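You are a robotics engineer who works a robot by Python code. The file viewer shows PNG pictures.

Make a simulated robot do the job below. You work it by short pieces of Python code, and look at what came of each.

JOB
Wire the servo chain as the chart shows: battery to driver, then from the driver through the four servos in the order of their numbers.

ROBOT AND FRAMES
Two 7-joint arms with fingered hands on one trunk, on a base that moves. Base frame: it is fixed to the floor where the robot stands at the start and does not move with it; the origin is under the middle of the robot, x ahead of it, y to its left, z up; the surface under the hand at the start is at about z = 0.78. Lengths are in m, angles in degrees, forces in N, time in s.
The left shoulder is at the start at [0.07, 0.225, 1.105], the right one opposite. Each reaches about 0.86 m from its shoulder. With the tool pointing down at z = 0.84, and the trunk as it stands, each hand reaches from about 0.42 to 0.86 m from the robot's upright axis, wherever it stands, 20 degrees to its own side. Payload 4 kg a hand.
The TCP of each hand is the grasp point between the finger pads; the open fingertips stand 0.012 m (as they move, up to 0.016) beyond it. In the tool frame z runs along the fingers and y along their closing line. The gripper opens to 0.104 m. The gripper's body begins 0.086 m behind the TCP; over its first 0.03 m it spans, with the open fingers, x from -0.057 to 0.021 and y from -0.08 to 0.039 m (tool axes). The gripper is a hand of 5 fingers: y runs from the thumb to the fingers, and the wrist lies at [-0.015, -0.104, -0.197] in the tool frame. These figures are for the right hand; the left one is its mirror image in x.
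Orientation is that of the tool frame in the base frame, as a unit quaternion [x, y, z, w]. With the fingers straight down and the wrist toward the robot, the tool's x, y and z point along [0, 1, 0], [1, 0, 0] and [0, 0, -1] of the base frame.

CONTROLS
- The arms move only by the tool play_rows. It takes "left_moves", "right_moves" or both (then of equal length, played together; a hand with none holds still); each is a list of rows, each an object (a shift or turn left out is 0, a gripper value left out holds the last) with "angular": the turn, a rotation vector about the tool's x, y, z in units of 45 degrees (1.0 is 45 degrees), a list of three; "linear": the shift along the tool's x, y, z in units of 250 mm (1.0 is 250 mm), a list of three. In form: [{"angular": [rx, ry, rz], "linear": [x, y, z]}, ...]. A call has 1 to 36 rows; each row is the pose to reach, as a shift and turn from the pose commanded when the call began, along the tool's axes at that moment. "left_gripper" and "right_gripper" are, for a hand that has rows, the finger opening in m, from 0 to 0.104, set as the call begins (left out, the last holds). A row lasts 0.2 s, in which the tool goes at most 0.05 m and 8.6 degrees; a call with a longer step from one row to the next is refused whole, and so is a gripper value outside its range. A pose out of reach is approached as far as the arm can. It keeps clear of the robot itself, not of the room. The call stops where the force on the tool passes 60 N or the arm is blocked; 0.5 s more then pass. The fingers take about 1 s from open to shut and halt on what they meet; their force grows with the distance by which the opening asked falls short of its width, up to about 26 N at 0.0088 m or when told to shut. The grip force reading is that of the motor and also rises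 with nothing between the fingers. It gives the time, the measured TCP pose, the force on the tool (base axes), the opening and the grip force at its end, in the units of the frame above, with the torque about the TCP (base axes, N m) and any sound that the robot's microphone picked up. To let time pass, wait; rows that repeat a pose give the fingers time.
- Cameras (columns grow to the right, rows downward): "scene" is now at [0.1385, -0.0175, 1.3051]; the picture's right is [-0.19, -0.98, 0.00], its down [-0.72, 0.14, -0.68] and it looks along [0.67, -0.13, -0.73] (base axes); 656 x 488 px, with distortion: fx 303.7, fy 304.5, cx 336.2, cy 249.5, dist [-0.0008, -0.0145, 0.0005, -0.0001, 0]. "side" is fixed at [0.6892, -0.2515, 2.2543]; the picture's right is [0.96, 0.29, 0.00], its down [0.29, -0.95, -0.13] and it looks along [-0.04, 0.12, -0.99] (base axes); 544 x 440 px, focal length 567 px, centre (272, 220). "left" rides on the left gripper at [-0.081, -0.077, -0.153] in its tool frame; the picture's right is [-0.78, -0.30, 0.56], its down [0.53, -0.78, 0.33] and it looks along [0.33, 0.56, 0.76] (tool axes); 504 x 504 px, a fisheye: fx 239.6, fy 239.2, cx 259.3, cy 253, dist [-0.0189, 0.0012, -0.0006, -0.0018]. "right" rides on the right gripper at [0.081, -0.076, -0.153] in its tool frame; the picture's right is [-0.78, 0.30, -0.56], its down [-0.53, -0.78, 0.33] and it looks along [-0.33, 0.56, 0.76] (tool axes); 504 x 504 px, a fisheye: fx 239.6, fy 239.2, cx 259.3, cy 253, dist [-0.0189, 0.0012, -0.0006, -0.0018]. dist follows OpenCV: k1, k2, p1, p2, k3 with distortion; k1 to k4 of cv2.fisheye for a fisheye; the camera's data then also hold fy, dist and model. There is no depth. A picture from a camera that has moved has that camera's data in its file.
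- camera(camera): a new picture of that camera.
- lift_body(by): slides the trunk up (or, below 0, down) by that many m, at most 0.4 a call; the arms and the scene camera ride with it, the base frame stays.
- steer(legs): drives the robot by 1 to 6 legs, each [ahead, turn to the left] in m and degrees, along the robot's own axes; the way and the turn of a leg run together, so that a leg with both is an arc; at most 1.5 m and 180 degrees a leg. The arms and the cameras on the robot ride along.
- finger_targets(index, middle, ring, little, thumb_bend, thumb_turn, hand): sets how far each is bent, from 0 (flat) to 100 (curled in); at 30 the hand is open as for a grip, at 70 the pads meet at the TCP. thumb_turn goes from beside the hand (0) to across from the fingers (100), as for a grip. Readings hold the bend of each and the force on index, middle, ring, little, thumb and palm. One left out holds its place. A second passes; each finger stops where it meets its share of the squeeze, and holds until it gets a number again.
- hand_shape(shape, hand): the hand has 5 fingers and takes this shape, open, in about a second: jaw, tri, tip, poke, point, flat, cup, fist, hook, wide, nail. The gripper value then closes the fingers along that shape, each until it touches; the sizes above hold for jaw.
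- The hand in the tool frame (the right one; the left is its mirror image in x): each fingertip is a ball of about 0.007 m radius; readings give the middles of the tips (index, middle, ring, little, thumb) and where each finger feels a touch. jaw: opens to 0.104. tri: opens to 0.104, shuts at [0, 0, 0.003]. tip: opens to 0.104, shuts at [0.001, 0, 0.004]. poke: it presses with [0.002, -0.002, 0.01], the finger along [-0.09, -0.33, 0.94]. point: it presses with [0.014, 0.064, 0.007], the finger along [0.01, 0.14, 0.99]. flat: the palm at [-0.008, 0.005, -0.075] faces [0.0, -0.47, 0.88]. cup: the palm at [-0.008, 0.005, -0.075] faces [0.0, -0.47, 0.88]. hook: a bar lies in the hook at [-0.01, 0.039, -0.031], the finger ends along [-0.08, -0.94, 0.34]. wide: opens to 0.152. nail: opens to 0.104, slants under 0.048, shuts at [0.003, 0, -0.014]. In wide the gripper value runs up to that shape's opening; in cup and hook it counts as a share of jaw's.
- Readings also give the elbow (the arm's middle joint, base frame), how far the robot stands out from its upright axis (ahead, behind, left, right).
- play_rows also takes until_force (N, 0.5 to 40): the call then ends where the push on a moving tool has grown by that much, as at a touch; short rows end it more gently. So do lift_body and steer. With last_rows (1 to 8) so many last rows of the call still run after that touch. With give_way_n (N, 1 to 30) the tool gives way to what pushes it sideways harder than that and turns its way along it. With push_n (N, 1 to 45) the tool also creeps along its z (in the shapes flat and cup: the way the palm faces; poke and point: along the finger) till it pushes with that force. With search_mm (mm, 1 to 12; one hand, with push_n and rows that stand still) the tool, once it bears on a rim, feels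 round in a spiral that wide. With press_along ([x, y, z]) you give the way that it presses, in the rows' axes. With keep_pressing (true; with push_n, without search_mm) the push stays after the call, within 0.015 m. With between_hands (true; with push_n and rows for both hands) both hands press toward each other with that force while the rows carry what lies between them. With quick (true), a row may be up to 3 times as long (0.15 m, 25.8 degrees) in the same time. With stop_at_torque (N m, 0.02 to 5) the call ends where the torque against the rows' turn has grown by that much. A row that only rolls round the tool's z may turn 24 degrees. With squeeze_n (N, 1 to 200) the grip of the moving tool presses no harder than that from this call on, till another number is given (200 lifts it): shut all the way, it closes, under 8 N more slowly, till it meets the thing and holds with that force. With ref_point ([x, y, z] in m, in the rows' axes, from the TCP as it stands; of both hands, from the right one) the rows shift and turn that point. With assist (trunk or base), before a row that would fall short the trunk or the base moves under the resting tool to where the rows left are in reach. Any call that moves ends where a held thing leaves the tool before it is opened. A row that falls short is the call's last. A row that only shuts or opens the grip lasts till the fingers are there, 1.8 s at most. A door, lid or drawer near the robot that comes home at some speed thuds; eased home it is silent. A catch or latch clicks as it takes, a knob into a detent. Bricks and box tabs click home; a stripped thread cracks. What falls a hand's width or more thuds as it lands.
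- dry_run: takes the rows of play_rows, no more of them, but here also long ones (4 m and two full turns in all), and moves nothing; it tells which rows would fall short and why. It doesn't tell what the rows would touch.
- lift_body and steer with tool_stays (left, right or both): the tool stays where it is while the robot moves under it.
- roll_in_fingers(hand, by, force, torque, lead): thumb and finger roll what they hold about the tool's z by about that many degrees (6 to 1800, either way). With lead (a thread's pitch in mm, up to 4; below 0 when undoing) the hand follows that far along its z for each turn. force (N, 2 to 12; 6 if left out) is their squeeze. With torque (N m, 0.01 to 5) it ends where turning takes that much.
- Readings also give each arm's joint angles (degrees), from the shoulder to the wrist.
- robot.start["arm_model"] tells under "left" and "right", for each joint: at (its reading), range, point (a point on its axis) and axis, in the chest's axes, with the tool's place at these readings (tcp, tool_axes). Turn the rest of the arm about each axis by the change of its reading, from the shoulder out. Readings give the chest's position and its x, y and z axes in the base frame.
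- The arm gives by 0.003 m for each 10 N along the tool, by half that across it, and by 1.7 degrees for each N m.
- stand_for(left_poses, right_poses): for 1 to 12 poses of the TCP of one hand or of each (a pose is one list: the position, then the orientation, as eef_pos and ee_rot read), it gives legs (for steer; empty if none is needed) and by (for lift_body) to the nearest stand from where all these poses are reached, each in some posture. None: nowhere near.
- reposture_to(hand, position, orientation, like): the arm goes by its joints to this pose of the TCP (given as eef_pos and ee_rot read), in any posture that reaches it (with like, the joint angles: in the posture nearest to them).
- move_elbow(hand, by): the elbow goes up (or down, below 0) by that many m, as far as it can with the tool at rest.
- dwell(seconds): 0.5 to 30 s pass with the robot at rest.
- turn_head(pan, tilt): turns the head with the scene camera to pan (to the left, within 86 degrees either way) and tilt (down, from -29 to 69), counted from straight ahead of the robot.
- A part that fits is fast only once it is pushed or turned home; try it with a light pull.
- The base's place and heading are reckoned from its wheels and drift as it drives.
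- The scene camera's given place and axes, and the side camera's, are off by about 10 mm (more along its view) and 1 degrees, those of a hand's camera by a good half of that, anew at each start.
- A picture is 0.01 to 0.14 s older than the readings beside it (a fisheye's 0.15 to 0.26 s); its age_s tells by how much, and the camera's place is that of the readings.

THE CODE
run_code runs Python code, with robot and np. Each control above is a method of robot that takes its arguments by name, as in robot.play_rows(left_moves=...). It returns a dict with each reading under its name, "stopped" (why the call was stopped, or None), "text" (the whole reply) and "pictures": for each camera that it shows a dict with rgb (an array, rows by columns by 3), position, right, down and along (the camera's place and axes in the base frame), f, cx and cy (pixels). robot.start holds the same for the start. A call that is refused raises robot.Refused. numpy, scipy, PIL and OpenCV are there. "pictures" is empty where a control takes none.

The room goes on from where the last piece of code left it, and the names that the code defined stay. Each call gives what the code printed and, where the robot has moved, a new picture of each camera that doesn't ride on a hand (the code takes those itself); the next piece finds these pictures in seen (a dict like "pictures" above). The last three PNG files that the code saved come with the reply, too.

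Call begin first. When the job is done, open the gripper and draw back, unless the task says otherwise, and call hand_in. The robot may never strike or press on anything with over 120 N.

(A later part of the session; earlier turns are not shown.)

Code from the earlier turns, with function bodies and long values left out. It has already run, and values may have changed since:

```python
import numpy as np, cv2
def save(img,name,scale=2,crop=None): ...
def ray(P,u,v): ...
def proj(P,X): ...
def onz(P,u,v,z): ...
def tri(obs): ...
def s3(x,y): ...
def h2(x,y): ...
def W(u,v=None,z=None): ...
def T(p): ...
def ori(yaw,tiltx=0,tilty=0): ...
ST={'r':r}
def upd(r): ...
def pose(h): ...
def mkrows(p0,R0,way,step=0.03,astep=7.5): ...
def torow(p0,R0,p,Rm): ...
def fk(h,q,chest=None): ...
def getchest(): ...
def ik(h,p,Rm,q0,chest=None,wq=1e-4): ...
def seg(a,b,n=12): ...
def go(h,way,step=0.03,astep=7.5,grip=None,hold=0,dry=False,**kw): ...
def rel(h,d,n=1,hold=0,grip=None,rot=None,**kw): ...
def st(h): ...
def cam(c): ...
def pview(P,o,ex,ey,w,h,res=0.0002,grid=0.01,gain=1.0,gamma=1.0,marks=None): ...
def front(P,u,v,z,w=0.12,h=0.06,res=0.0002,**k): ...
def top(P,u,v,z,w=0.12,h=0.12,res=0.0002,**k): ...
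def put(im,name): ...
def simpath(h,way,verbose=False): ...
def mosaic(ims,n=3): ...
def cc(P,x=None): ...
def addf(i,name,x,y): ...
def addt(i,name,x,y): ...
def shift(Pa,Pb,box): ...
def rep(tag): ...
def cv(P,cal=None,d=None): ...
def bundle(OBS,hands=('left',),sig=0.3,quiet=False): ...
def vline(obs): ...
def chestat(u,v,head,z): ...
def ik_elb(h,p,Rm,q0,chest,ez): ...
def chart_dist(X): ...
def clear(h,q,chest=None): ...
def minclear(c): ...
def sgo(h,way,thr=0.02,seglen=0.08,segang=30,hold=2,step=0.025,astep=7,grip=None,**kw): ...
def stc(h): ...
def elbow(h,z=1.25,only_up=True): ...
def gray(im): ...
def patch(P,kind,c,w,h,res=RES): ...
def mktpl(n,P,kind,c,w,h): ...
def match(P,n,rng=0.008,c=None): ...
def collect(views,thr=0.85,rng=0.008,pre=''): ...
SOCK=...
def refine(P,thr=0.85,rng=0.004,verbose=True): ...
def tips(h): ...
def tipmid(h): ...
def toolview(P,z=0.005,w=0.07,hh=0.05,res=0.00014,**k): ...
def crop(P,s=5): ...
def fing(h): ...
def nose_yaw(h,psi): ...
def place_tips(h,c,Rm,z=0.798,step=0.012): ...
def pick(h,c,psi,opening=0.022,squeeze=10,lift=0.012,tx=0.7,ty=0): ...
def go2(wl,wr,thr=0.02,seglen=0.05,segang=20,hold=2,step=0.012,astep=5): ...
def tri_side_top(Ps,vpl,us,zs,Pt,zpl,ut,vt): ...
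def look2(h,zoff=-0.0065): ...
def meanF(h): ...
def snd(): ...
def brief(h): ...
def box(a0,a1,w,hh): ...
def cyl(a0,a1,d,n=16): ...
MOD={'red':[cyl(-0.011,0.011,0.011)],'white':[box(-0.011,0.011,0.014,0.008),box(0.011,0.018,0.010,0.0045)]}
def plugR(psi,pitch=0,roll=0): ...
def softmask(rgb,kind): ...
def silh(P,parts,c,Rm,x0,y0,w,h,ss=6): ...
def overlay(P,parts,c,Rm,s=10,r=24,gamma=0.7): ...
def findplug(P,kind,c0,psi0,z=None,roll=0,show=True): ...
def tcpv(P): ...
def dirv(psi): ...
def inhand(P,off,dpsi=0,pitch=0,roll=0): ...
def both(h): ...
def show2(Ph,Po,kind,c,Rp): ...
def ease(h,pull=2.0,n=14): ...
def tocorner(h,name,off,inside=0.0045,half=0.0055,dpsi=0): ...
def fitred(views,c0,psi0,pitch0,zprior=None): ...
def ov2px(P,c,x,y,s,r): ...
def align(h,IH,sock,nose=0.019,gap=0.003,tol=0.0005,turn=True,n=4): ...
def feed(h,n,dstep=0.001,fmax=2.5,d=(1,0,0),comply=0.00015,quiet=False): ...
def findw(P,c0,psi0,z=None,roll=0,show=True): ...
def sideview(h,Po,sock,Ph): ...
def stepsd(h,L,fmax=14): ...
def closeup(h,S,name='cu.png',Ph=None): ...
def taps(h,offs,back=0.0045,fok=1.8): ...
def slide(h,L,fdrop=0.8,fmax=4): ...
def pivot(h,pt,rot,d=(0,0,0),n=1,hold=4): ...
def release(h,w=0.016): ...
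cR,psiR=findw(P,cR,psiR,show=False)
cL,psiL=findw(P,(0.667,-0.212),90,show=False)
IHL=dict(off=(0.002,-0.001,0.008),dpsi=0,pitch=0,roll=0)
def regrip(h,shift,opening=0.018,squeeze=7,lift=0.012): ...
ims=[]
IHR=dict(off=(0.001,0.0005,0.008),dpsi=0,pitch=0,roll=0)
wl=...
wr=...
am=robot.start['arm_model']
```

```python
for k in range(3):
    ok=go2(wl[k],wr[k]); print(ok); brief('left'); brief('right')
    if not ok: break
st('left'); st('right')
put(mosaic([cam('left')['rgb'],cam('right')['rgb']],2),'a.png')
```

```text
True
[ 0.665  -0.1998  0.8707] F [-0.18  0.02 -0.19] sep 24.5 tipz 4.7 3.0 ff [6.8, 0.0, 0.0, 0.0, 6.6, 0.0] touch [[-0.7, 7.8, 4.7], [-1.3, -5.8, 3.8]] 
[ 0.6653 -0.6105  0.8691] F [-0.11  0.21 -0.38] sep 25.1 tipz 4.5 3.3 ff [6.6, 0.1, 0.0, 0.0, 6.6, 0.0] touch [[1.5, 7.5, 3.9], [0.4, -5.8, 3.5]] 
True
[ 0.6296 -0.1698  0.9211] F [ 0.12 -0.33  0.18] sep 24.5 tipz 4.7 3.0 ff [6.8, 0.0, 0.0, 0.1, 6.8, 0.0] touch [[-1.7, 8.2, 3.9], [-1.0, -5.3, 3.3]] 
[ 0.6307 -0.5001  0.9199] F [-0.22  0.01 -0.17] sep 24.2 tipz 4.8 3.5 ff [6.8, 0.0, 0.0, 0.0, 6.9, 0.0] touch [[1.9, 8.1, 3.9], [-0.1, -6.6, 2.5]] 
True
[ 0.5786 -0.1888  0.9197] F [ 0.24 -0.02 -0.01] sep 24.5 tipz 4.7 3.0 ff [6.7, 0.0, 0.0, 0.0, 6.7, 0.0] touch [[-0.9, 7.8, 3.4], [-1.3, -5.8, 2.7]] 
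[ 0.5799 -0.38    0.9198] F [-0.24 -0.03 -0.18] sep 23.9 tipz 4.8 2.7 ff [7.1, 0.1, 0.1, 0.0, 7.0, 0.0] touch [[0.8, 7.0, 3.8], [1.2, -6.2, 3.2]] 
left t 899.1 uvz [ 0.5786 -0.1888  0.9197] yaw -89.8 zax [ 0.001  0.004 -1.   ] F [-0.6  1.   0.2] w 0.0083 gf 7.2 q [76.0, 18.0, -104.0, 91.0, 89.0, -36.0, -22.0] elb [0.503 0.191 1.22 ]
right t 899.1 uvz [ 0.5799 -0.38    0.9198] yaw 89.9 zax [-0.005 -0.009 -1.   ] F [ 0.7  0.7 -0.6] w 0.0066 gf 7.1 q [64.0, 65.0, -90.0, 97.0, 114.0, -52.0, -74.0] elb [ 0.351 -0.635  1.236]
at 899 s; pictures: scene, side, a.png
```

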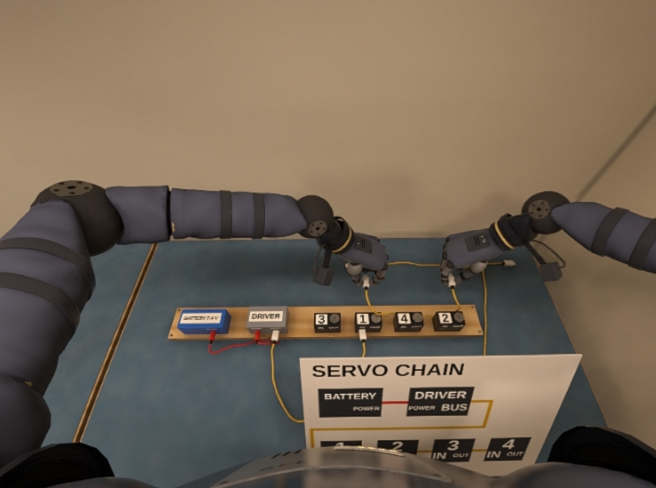

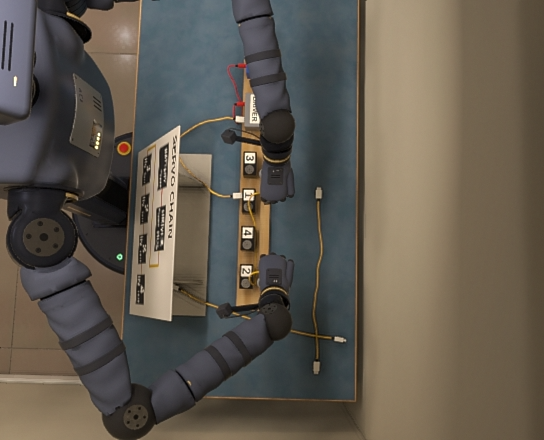

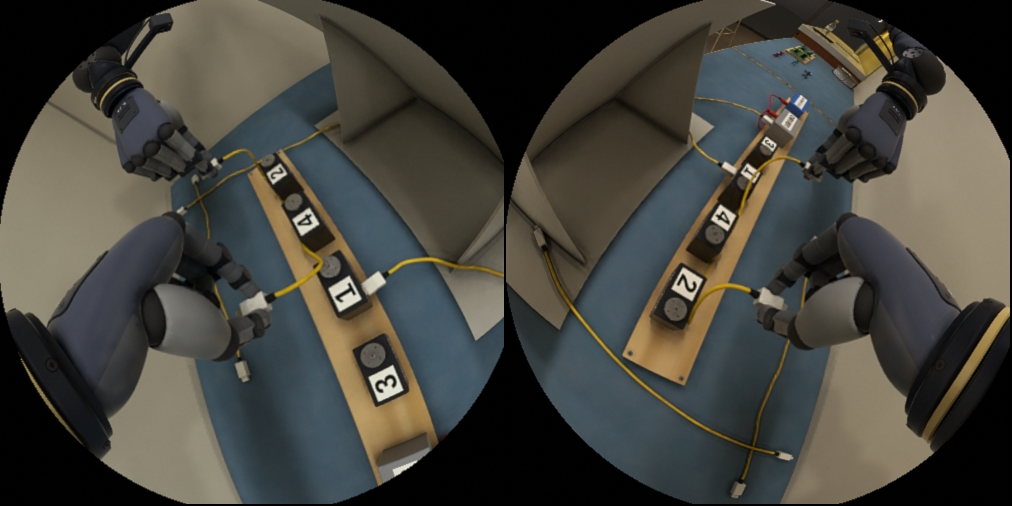

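```python
ok=go2((W(0.585,-0.14,1.0),ori(-90,0,0)),(W(0.585,-0.39,1.0),ori(90,0,0))); print(ok); brief('left'); brief('right')
a=mosaic([cam('left')['rgb'],cam('right')['rgb']],2)
if ok:
    ok=go2((W(0.53,-0.15,0.99),ori(-90,0,0)),(W(0.53,-0.38,0.99),ori(90,0,0))); print(ok)
st('left'); st('right')
put(np.vstack([a,mosaic([cam('left')['rgb'],cam('right')['rgb']],2)]),'a.png')
```

```text
True
[ 0.5864 -0.1423  0.9995] F [-0.12 -0.04  0.22] sep 24.5 tipz 4.7 3.0 ff [6.8, 0.1, 0.0, 0.1, 6.7, 0.0] touch [[-0.7, 8.0, 3.6], [-1.0, -5.4, 2.2]] 
[ 0.5859 -0.3901  0.9992] F [ 0.08 -0.2   0.19] sep 23.9 tipz 4.8 2.7 ff [7.4, 0.1, 0.1, 0.0, 7.4, 0.0] touch [[0.8, 7.2, 4.7], [0.2, -7.3, 3.3]] 
True
left t 905.4 uvz [ 0.5306 -0.1471  0.9899] yaw -90.0 zax [ 0.002 -0.    -1.   ] F [-0.5  0.9  0.1] w 0.0083 gf 6.9 q [84.0, 29.0, -104.0, 111.0, 84.0, -40.0, -10.0] elb [0.494 0.251 1.263]
right t 905.4 uvz [ 0.5289 -0.3809  0.9908] yaw 89.9 zax [ 0.004  0.001 -1.   ] F [ 0.9 -0.2  0.4] w 0.007 gf 6.8 q [69.0, 77.0, -88.0, 114.0, 112.0, -55.0, -66.0] elb [ 0.301 -0.66   1.27 ]
at 906 s; pictures: scene, side, a.png
```

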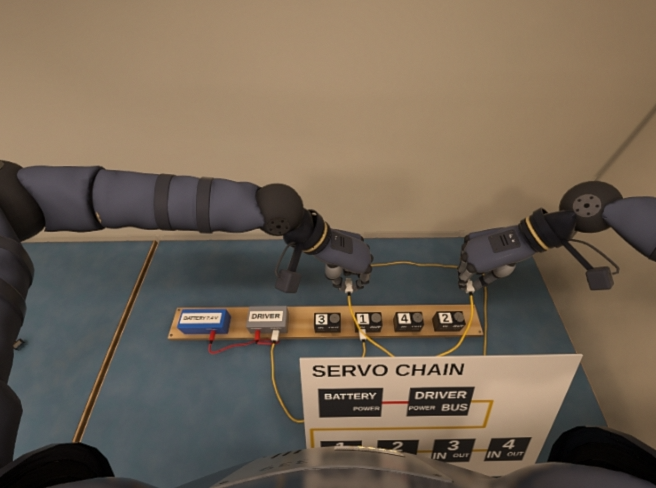

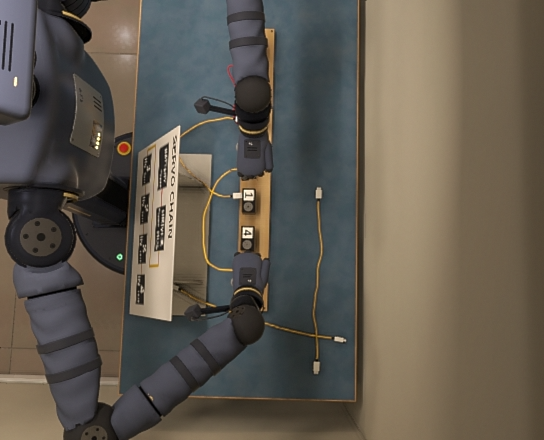

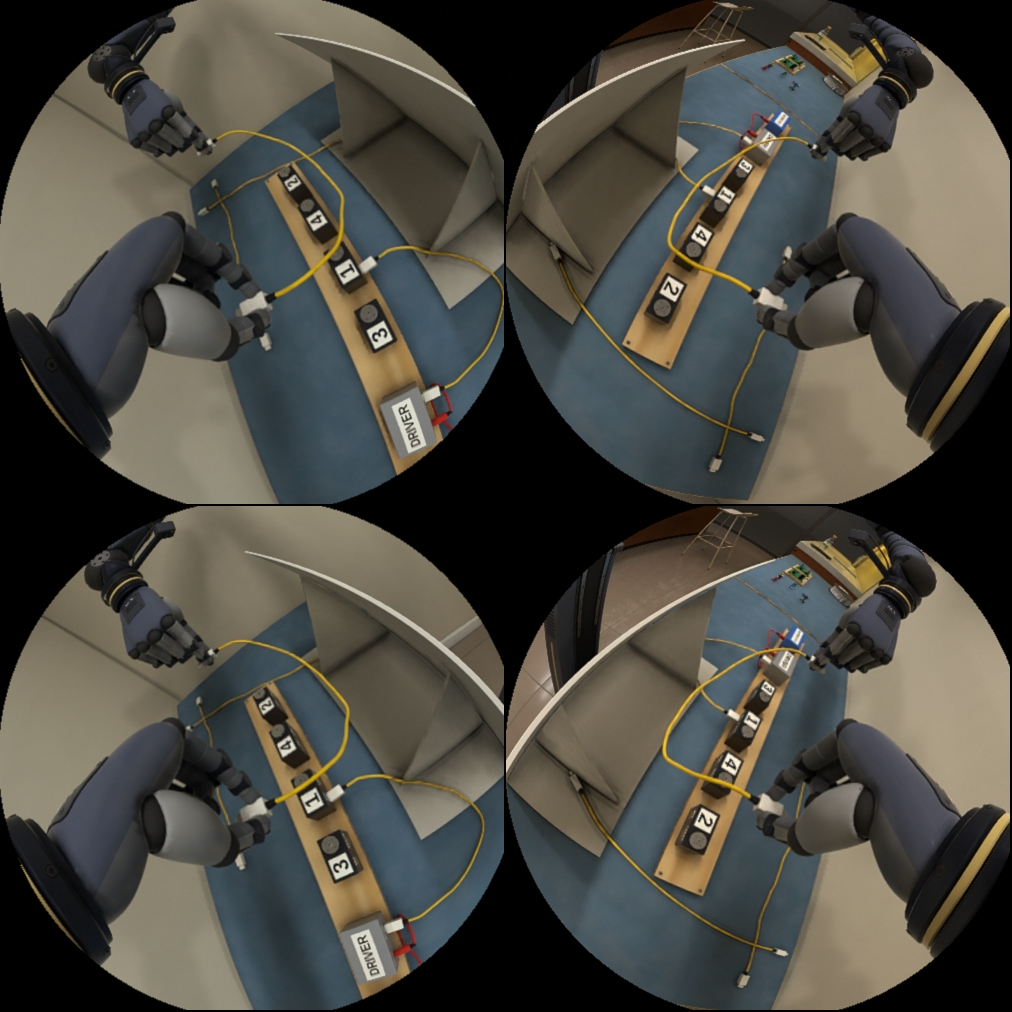

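```python
ok=go2((W(0.53,-0.20,0.92),ori(-90,0,0)),(W(0.535,-0.36,0.92),ori(90,0,0)),thr=0.012); print(ok)
if ok: ok=go2((W(0.525,-0.2148,0.868),ori(-90,0,0)),(W(0.535,-0.338,0.876),ori(90,-10,0)),thr=0.012); print(ok)
if ok: ok=sgo('left',(W(0.49,-0.2155,0.855),ori(-90,0,0)),thr=0.008,step=0.008); print(ok)
st('left'); st('right'); brief('left'); brief('right')
Ph,Po=both('left'); c,Rp=inhand(Ph,**IHL); print(c); show2(Ph,Po,'whitefull',c,Rp)
put(mosaic([Ph['rgb'],Po['rgb']],2),'a.png')
```

```text
True
True
True
left t 912.6 uvz [ 0.4919 -0.2154  0.8531] yaw -90.0 zax [ 0.002 -0.    -1.   ] F [-0.3  0.3  0. ] w 0.0083 gf 6.8 q [67.0, 15.0, -110.0, 97.0, 62.0, -33.0, 1.0] elb [0.49  0.174 1.167]
right t 912.6 uvz [ 0.5352 -0.3388  0.8763] yaw 90.2 zax [ 0.001  0.171 -0.985] F [0.1 0.1 0.3] w 0.007 gf 7.0 q [53.0, 65.0, -89.0, 99.0, 124.0, -42.0, -87.0] elb [ 0.333 -0.635  1.209]
[ 0.4919 -0.2154  0.8531] F [ 0.   -0.07 -0.17] sep 24.5 tipz 4.7 3.0 ff [6.7, 0.0, 0.0, 0.0, 6.8, 0.0] touch [[-0.3, 7.9, 3.5], [-1.3, -5.9, 3.1]] 
[ 0.5352 -0.3388  0.8763] F [ 0.1   0.02 -0.15] sep 23.9 tipz 4.8 2.7 ff [7.4, 0.1, 0.0, 0.0, 7.3, 0.0] touch [[0.6, 7.5, 4.0], [0.7, -6.9, 2.5]] 
[ 0.4936 -0.2181  0.8468]
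at 913 s; pictures: scene, side, fit.png, a.png
```

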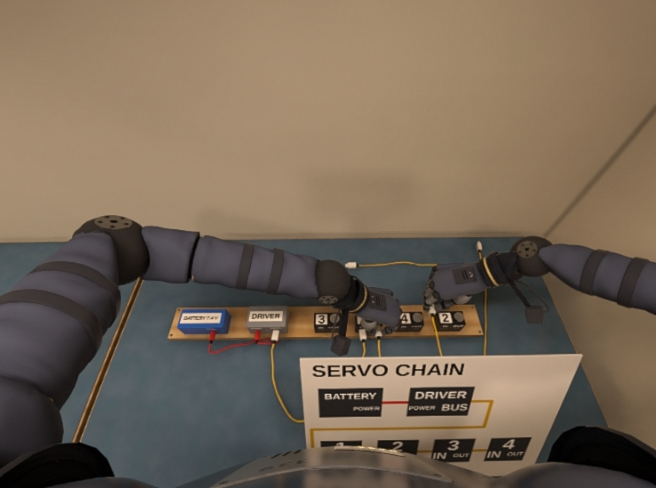

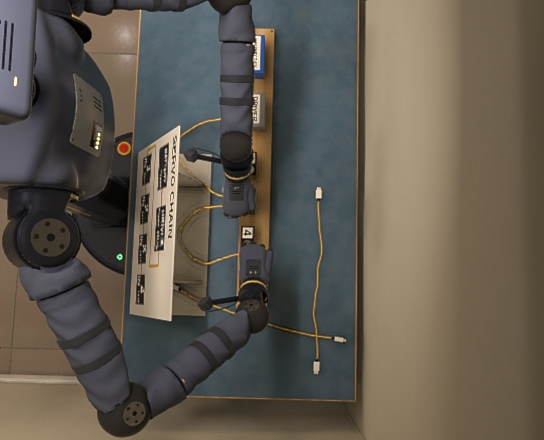

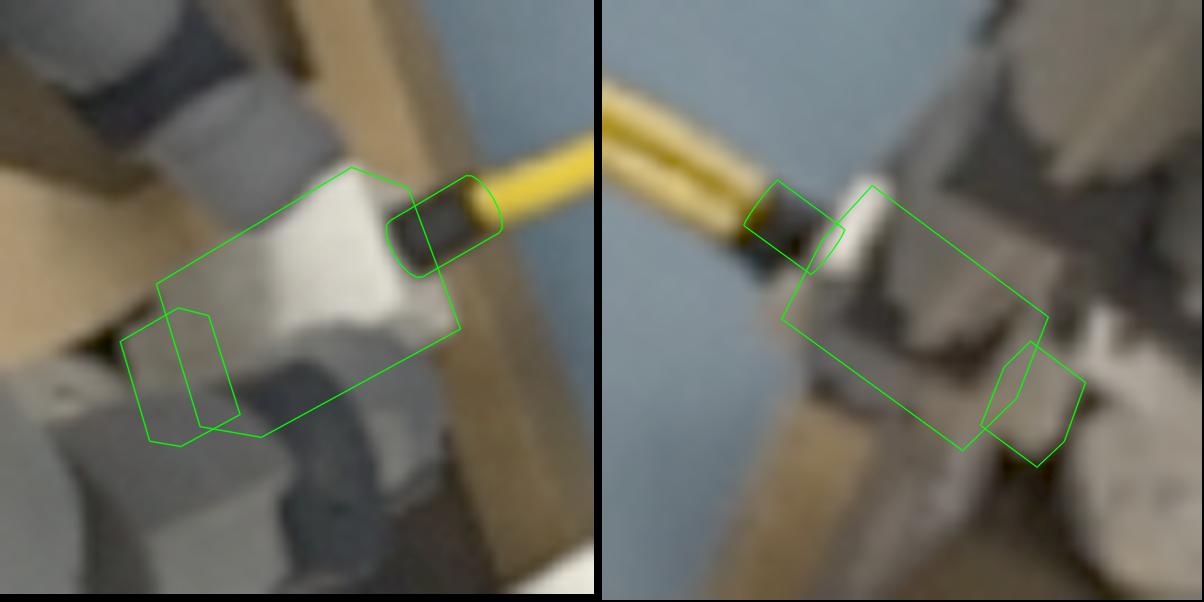

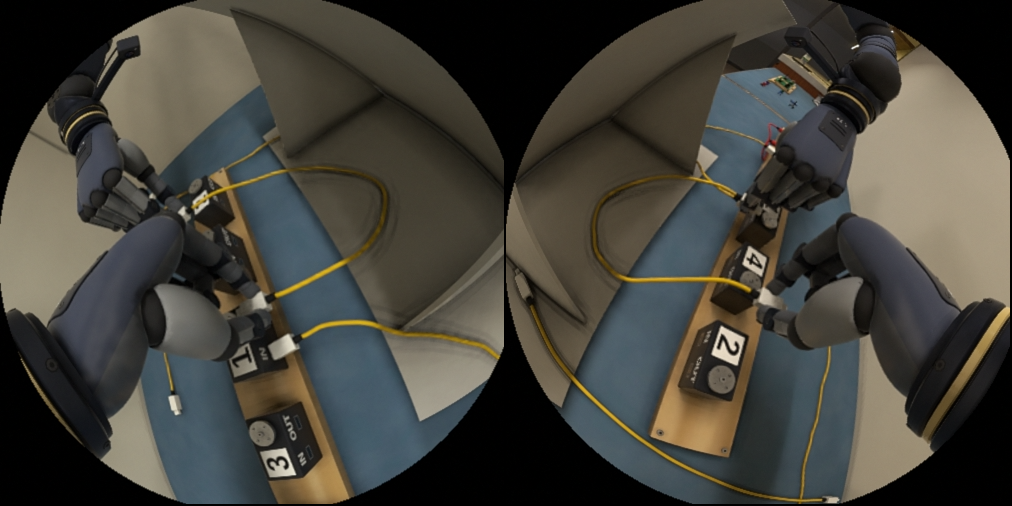

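```python
S=np.array(SOCK['1out']); print(S)
r=rel('left',[-0.008,0.002,-0.007],n=3,hold=1,until_force=3); brief('left')
r=rel('left',[0,0,-0.021],n=6,hold=3,until_force=2.5); brief('left')
print(clear('left',ST['r']['left_joint angles']))
P=align('left',IHL,S,nose=0.018,gap=0.003)
Ph,Po=both('left'); c,Rp=inhand(Ph,**IHL); print(c); show2(Ph,Po,'whitefull',c,Rp); closeup('left',S,Ph=Ph); brief('left')
```

```text
[ 0.5088 -0.2148  0.818 ]
[ 0.4809 -0.2148  0.8474] F None sep 24.5 tipz 4.7 3.0 ff [6.7, 0.1, 0.1, 0.0, 6.8, 0.0] touch [[-1.4, 7.9, 3.1], [-1.5, -6.0, 2.7]] 
[ 0.4819 -0.2141  0.8255] F [0.16 0.31 0.08] sep 24.5 tipz 4.7 3.0 ff [6.6, 0.0, 0.0, 0.0, 6.8, 0.1] touch [[-1.4, 8.8, 4.6], [-0.9, -6.1, 3.4]] 
{'up': (0.208, 0.286), 'fore': (0.068, 0.283), 'wrist': (0.069, 0.28), 'cam': (0.018, 0.391)}
nose [ 0.5056 -0.215   0.818 ] err [ 0.2  0.2 -0. ] turn [ 0. -0.  0.]
[ 0.4876 -0.2149  0.818 ]
[ 0.4851 -0.2127  0.8263] F [ 0.12  0.26 -0.23] sep 24.5 tipz 4.7 3.0 ff [6.7, 0.0, 0.0, 0.0, 6.8, 0.0] touch [[-1.1, 8.3, 4.7], [-0.9, -6.1, 3.1]]
at 917 s; pictures: scene, side, fit.png, cu.png
```

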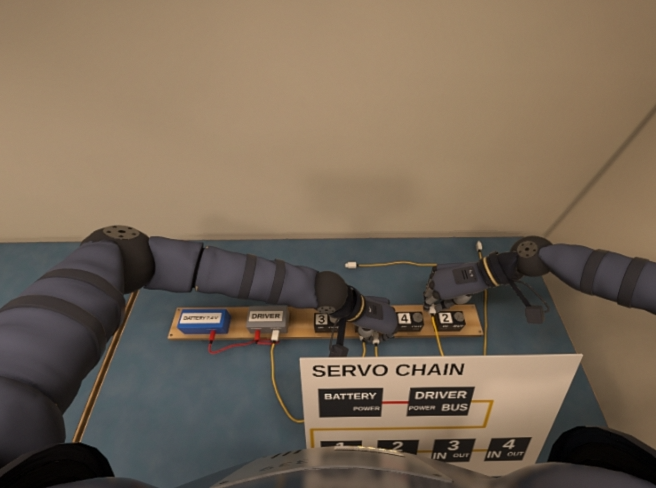

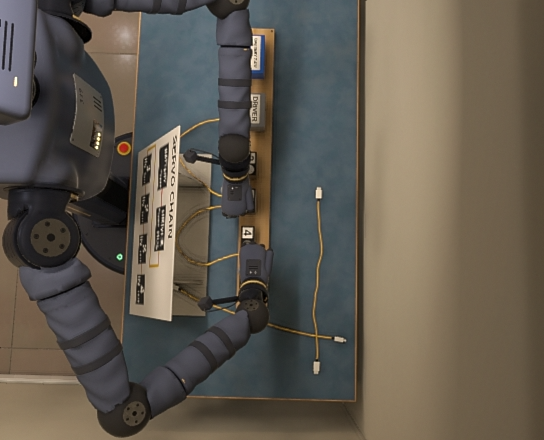

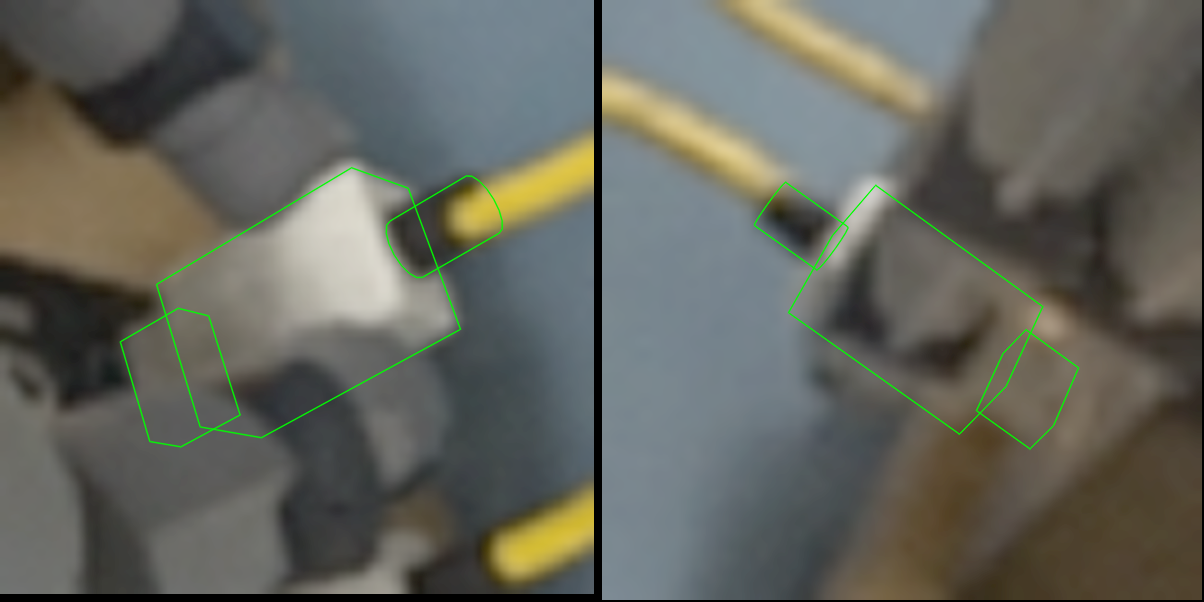

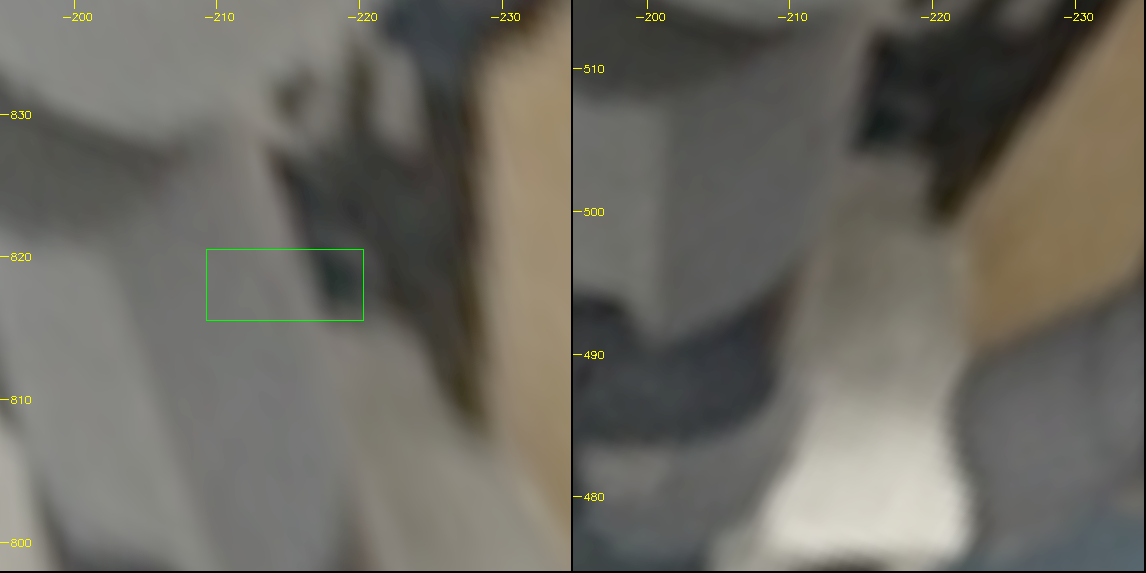

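```python
sn=stepsd('left',[(1,1.0,0)]+[(1,0,0)]*9,fmax=1.8)
Ph,Po=both('left'); c,Rp=inhand(Ph,**IHL); print(c,c+0.018*Rp[:,0]); closeup('left',S,Ph=Ph); brief('left')
```

```text
(1, 1.0, 0) [ 0.4874 -0.2123  0.8266] [-0.06 -0.03  0.  ] [6.7, 0.0, 0.1, 0.0, 6.9, 0.0] 
(1, 0, 0) [ 0.4877 -0.2108  0.8263] [-0.45 -0.52 -0.03] [6.9, 0.1, 0.0, 0.0, 7.0, 0.1] 
(1, 0, 0) [ 0.4878 -0.2109  0.826 ] [-0.09  0.06 -0.73] [6.8, 0.1, 0.0, 0.0, 7.0, 0.0] 
(1, 0, 0) [ 0.4882 -0.2112  0.8259] [-0.99  0.07  0.16] [7.0, 0.0, 0.0, 0.0, 7.2, 0.0] 
(1, 0, 0) [ 0.4894 -0.2104  0.825 ] [-2.19 -0.6   0.43] [7.6, 0.0, 0.0, 0.0, 7.5, 0.0] 
[ 0.492  -0.213   0.8172] [ 0.51   -0.2131  0.8173]
[ 0.4894 -0.2104  0.825 ] F [-2.19 -0.6   0.43] sep 24.5 tipz 4.7 3.1 ff [7.6, 0.0, 0.0, 0.0, 7.5, 0.0] touch [[-0.6, 8.7, 4.4], [-1.0, -6.1, 2.4]]
at 922 s; pictures: scene, side, cu.png
```

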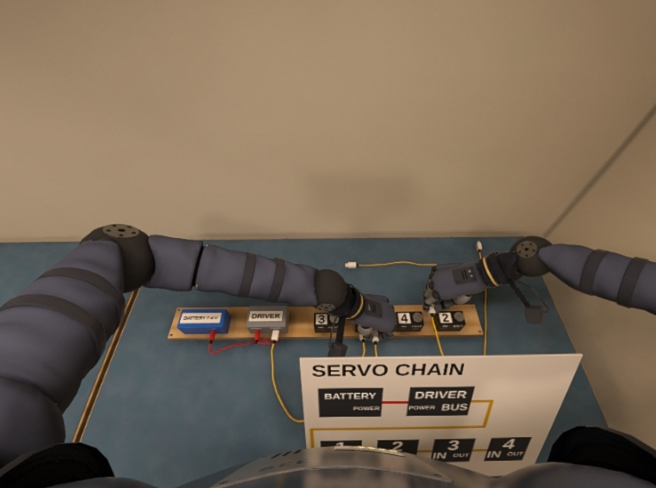

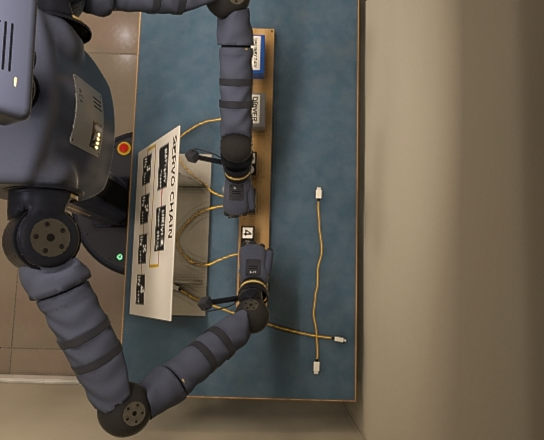

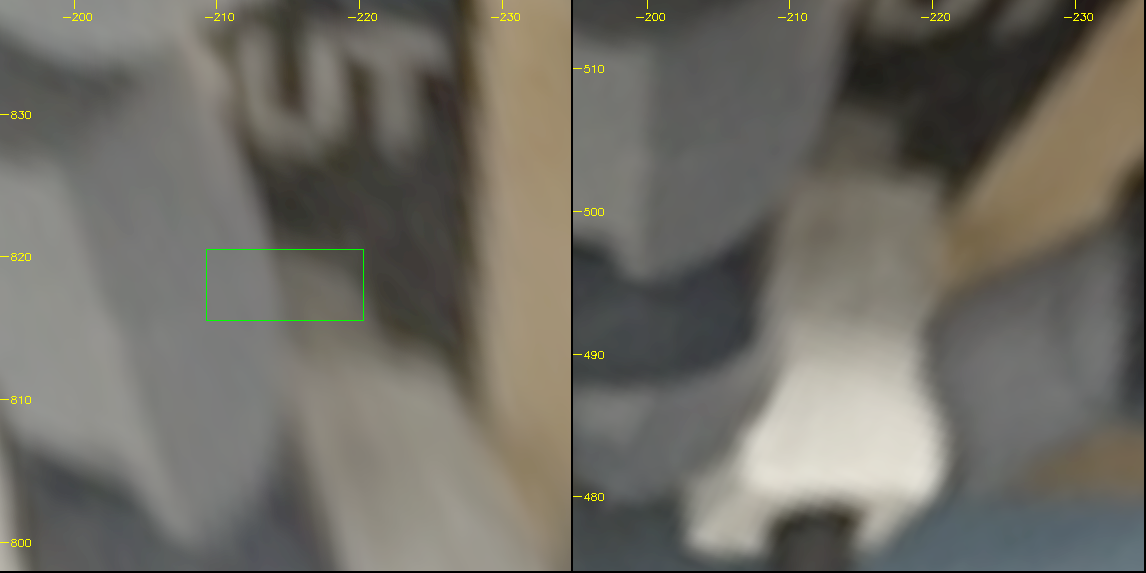

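```python
sn=stepsd('left',[(0,0,0.8),(0,-0.8,0),(0.5,0,0.6),(0,-0.6,0),(0,0.6,-0.6)],fmax=4)
Ph,Po=both('left'); c,Rp=inhand(Ph,**IHL); print(c,c+0.018*Rp[:,0]); closeup('left',S,Ph=Ph); brief('left')
```

```text
(0, 0, 0.8) [ 0.4903 -0.2119  0.8274] [-1.88 -0.46  0.29] [7.3, 0.0, 0.0, 0.0, 7.2, 0.0] 
(0, -0.8, 0) [ 0.4901 -0.2121  0.8273] [-1.78 -0.17 -0.37] [7.2, 0.1, 0.0, 0.0, 7.2, 0.0] 
(0.5, 0, 0.6) [ 0.4896 -0.2115  0.827 ] [-2.07  0.58 -0.36] [7.1, 0.0, 0.0, 0.0, 7.1, 0.1] 
(0, -0.6, 0) [ 0.4912 -0.2119  0.8271] [-1.7   0.44 -0.23] [6.7, 0.0, 0.0, 0.0, 7.5, 0.0] 
(0, 0.6, -0.6) [ 0.49   -0.2118  0.828 ] [-2.18 -0.27 -0.37] [6.9, 0.0, 0.0, 0.1, 6.9, 0.1] 
[ 0.4929 -0.2138  0.8194] [ 0.5109 -0.2138  0.8194]
[ 0.49   -0.2118  0.828 ] F [-2.18 -0.27 -0.37] sep 24.5 tipz 4.7 3.1 ff [6.9, 0.0, 0.0, 0.1, 6.9, 0.1] touch [[-0.8, 8.8, 2.8], [0.4, -5.0, 3.0]]
at 926 s; pictures: scene, side, cu.png
```

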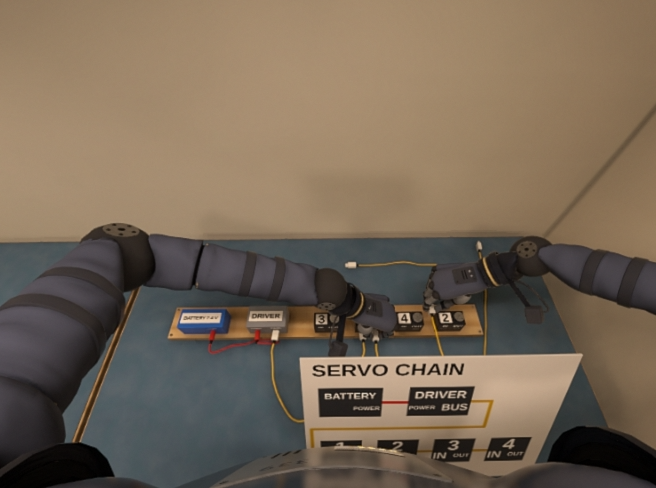

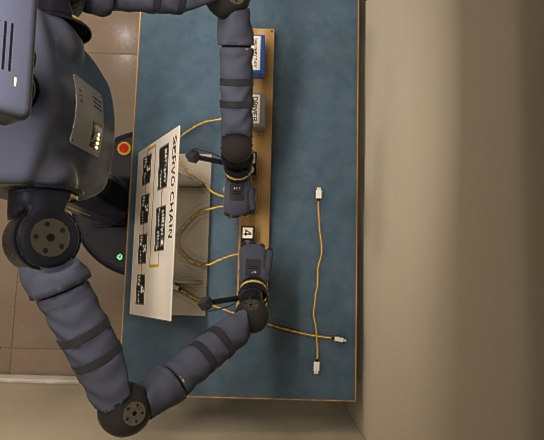

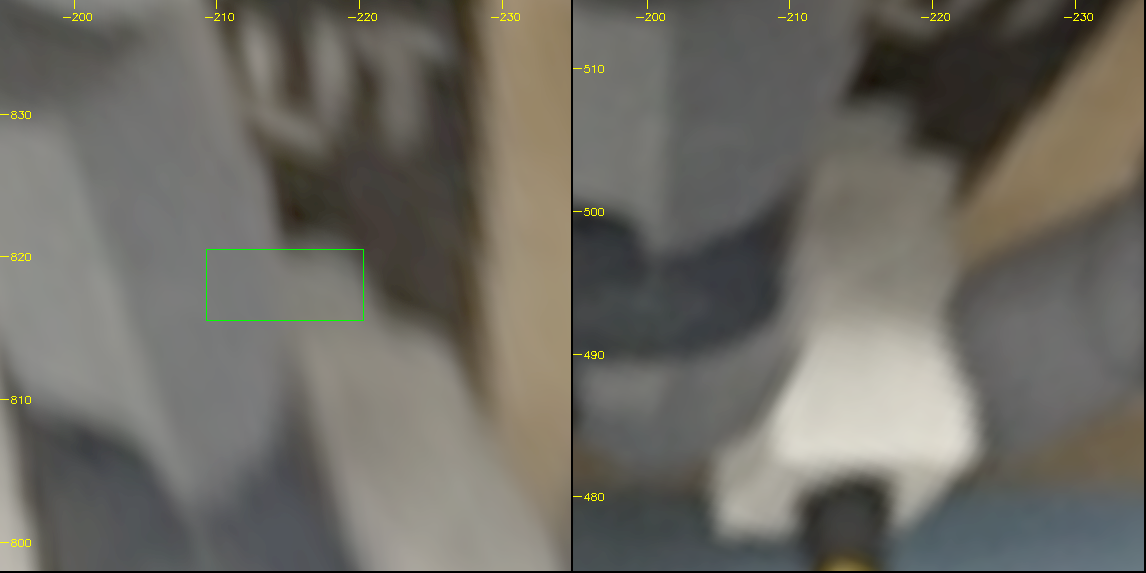

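```python
sn=stepsd('left',[(1,0,-0.5),(1,0.3,-0.4),(1,0,-0.2),(1,0,0)],fmax=4.8)
Ph,Po=both('left'); c,Rp=inhand(Ph,**IHL); print(c,c+0.018*Rp[:,0]); closeup('left',S,Ph=Ph); brief('left'); put(sideview('left',Po,S,Ph),'sv.png')
```

```text
(1, 0, -0.5) [ 0.4915 -0.2129  0.8253] [-2.9   0.05  0.51] [7.0, 0.1, 0.0, 0.0, 7.1, 0.1] 
(1, 0.3, -0.4) [ 0.4918 -0.2131  0.8255] [-3.89  0.47  0.35] [6.9, 0.1, 0.0, 0.1, 7.2, 0.0] 
(1, 0, -0.2) [ 0.4919 -0.2124  0.8251] [-4.82 -0.01  1.09] [7.2, 0.0, 0.0, 0.0, 7.5, 0.0] 
[ 0.493  -0.2148  0.8187] [ 0.511  -0.2148  0.8186]
[ 0.4919 -0.2124  0.8251] F [-4.82 -0.01  1.09] sep 24.6 tipz 4.7 2.4 ff [7.2, 0.0, 0.0, 0.0, 7.5, 0.0] touch [[-1.9, 8.9, 4.1], [-1.8, -5.0, 3.0]]
at 929 s; pictures: scene, side, cu.png, sv.png
```

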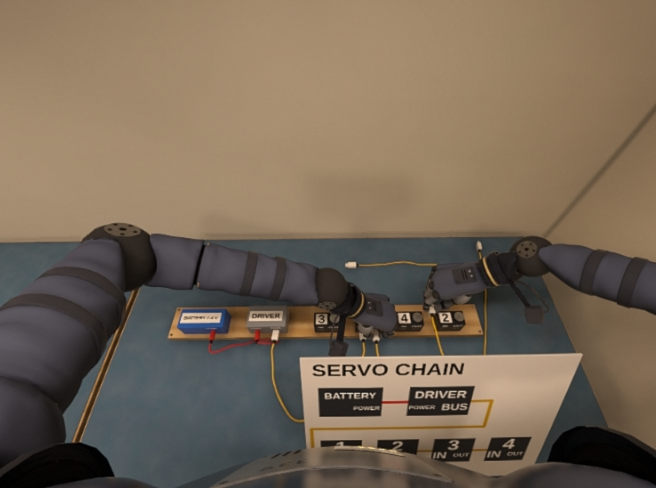

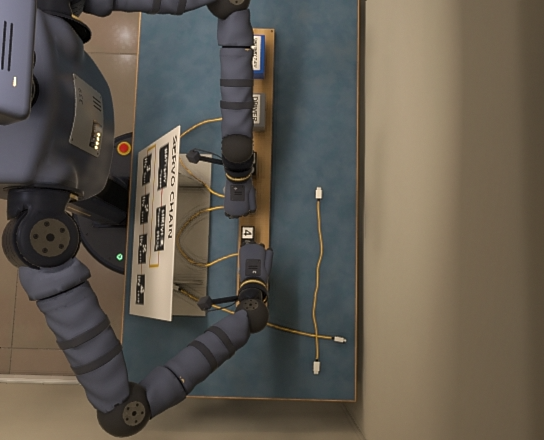

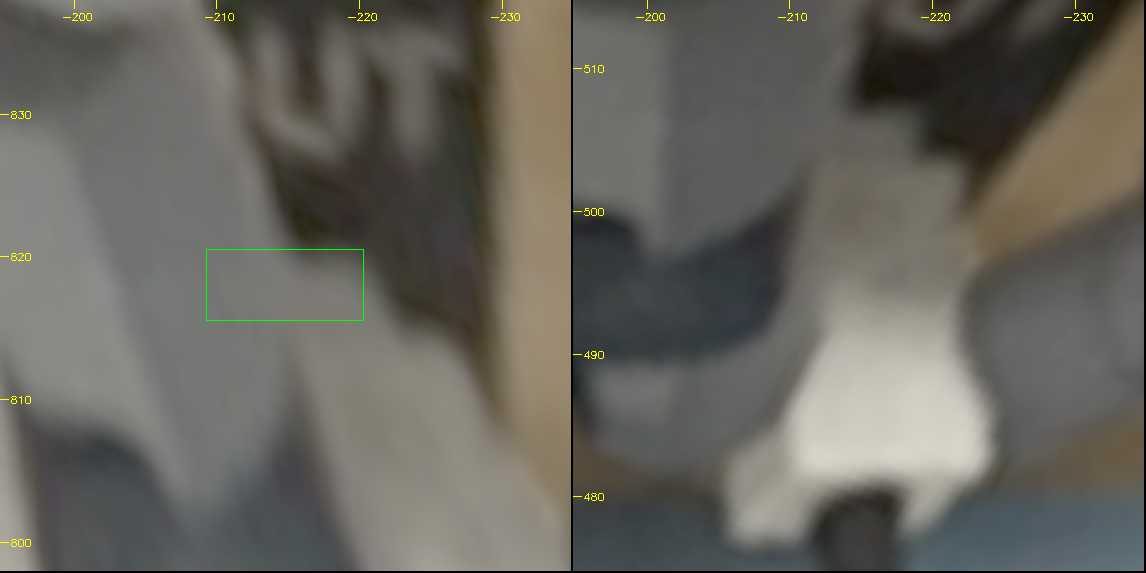

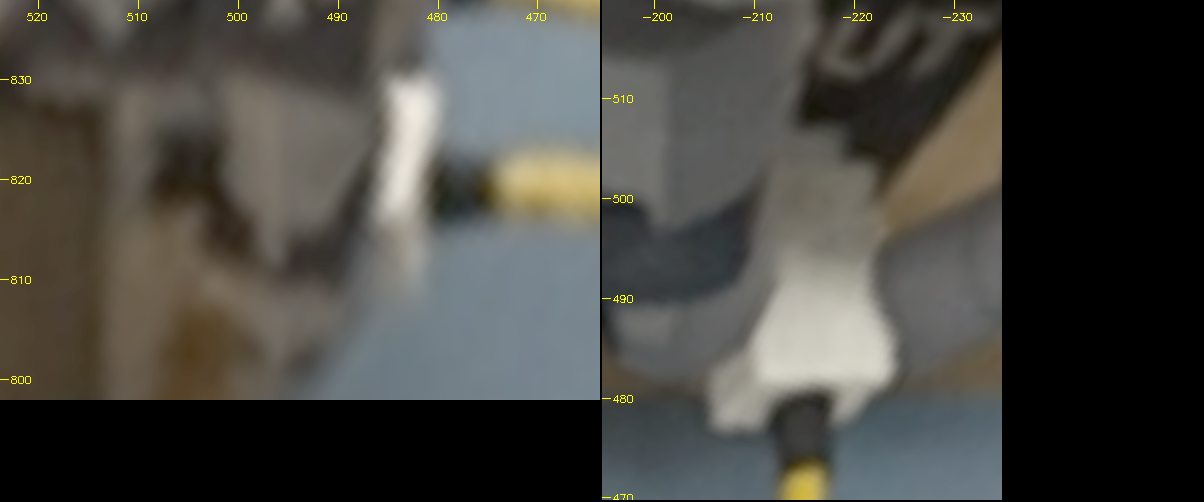

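```python
sn=stepsd('left',[(0,1,0),(1,0.3,-0.2),(1,0,-0.2),(1,0,0),(1,0,0),(1,0,0)],fmax=7.5)
Ph,Po=both('left'); c,Rp=inhand(Ph,**IHL); print(c,c+0.018*Rp[:,0]); closeup('left',S,Ph=Ph); brief('left'); put(sideview('left',Po,S,Ph),'sv.png')
```

```text
(0, 1, 0) [ 0.4927 -0.2119  0.8264] [-5.3  -1.4   0.27] [8.4, 0.1, 0.0, 0.0, 7.2, 0.0] 
(1, 0.3, -0.2) [ 0.4927 -0.2118  0.8264] [-5.12 -1.51  0.6 ] [8.4, 0.0, 0.1, 0.0, 7.2, 0.0] 
(1, 0, -0.2) [ 0.4931 -0.2117  0.8261] [-6.77 -1.55  0.94] [8.6, 0.0, 0.1, 0.0, 7.6, 0.0] 
(1, 0, 0) [ 0.4931 -0.2116  0.8261] [-7.07 -1.24  1.07] [8.5, 0.0, 0.1, 0.1, 7.5, 0.0] 
(1, 0, 0) [ 0.4928 -0.2121  0.8264] [-8.18 -1.37  1.21] [8.5, 0.0, 0.1, 0.1, 7.5, 0.0] 
[ 0.4951 -0.2139  0.8182] [ 0.5131 -0.2138  0.818 ]
[ 0.4928 -0.2121  0.8264] F [-8.18 -1.37  1.21] sep 24.4 tipz 4.7 2.9 ff [8.5, 0.0, 0.1, 0.1, 7.5, 0.0] touch [[-0.9, 9.1, 3.8], [-0.8, -4.2, 2.1]]
at 934 s; pictures: scene, side, cu.png, sv.png
```

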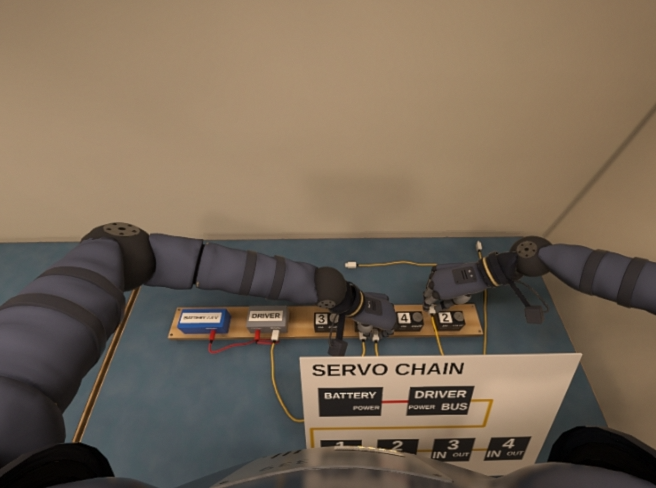

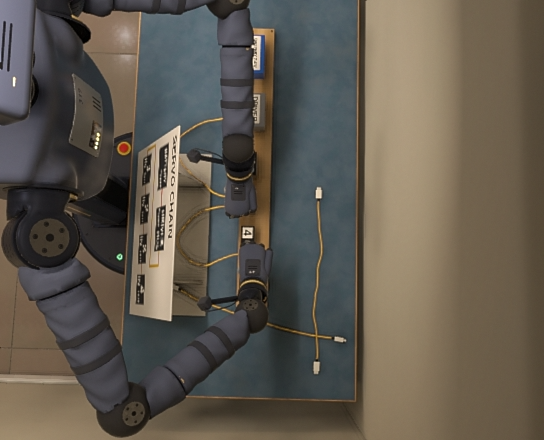

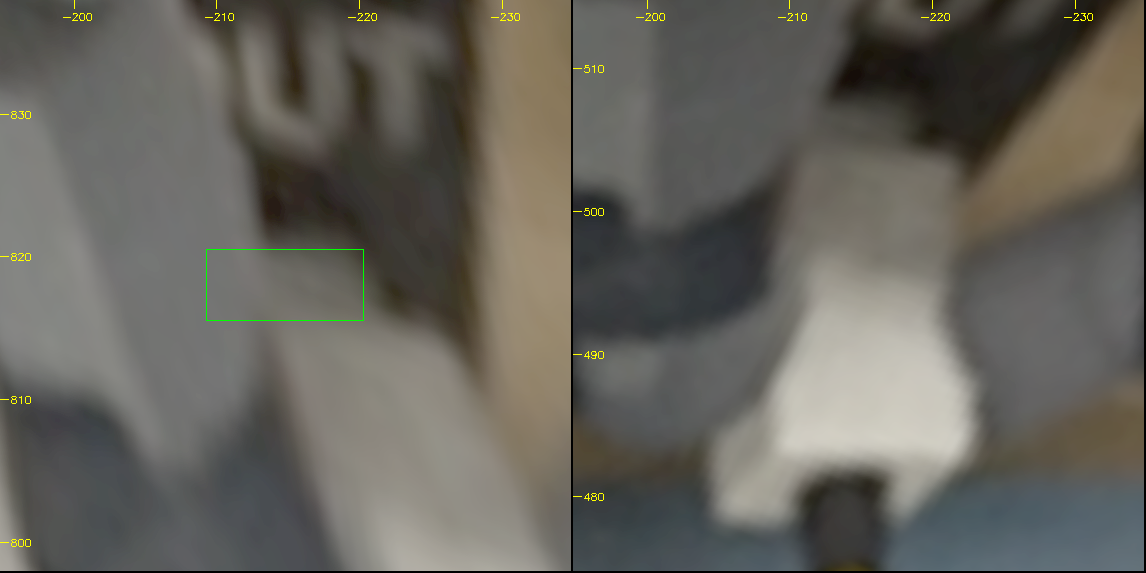

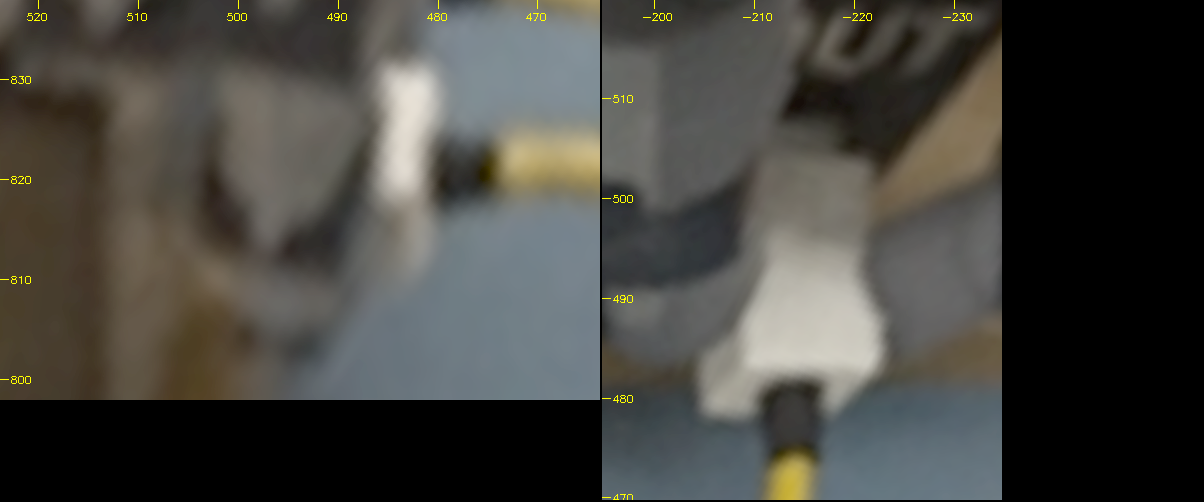

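```python
sn=stepsd('left',[(0,-1.3,0),(0,0,-1.2),(0,-1.0,0),(0,1.2,0),(0,1.2,0),(0,0,1.5),(0,-1.2,0)],fmax=10)
Ph,Po=both('left'); c,Rp=inhand(Ph,**IHL); print(c,c+0.018*Rp[:,0]); closeup('left',S,Ph=Ph); brief('left'); put(sideview('left',Po,S,Ph),'sv.png')
```

```text
(0, -1.3, 0) [ 0.4931 -0.2126  0.8264] [-8.67 -0.83  1.48] [8.1, 0.0, 0.0, 0.0, 7.7, 0.1] 
(0, 0, -1.2) [ 0.4933 -0.2118  0.8261] [-7.97 -0.65  2.  ] [8.1, 0.0, 0.0, 0.1, 7.9, 0.1] 
(0, -1.0, 0) [ 0.4925 -0.2127  0.825 ] [-7.67  0.5   1.76] [7.3, 0.0, 0.0, 0.0, 8.2, 0.1] 
(0, 1.2, 0) [ 0.4929 -0.2124  0.8252] [-7.91 -1.45  1.8 ] [8.3, 0.0, 0.0, 0.1, 7.3, 0.0] 
(0, 1.2, 0) [ 0.4933 -0.2114  0.8251] [-7.46 -1.34  1.56] [8.3, 0.1, 0.1, 0.0, 7.7, 0.0] 
(0, 0, 1.5) [ 0.4931 -0.2099  0.8266] [-6.99 -0.85  1.25] [8.0, 0.2, 0.0, 0.0, 6.7, 0.1] 
(0, -1.2, 0) [ 0.4933 -0.2105  0.8264] [-6.77 -0.05  1.51] [7.6, 0.1, 0.0, 0.0, 7.2, 0.1] 
[ 0.4968 -0.2133  0.8172] [ 0.5148 -0.2133  0.8171]
[ 0.4933 -0.2105  0.8264] F [-6.77 -0.05  1.51] sep 23.8 tipz 5.0 3.2 ff [7.6, 0.1, 0.0, 0.0, 7.2, 0.1] touch [[-0.8, 7.6, 3.8], [0.4, -6.2, 2.3]]
at 940 s; pictures: scene, side, cu.png, sv.png
```

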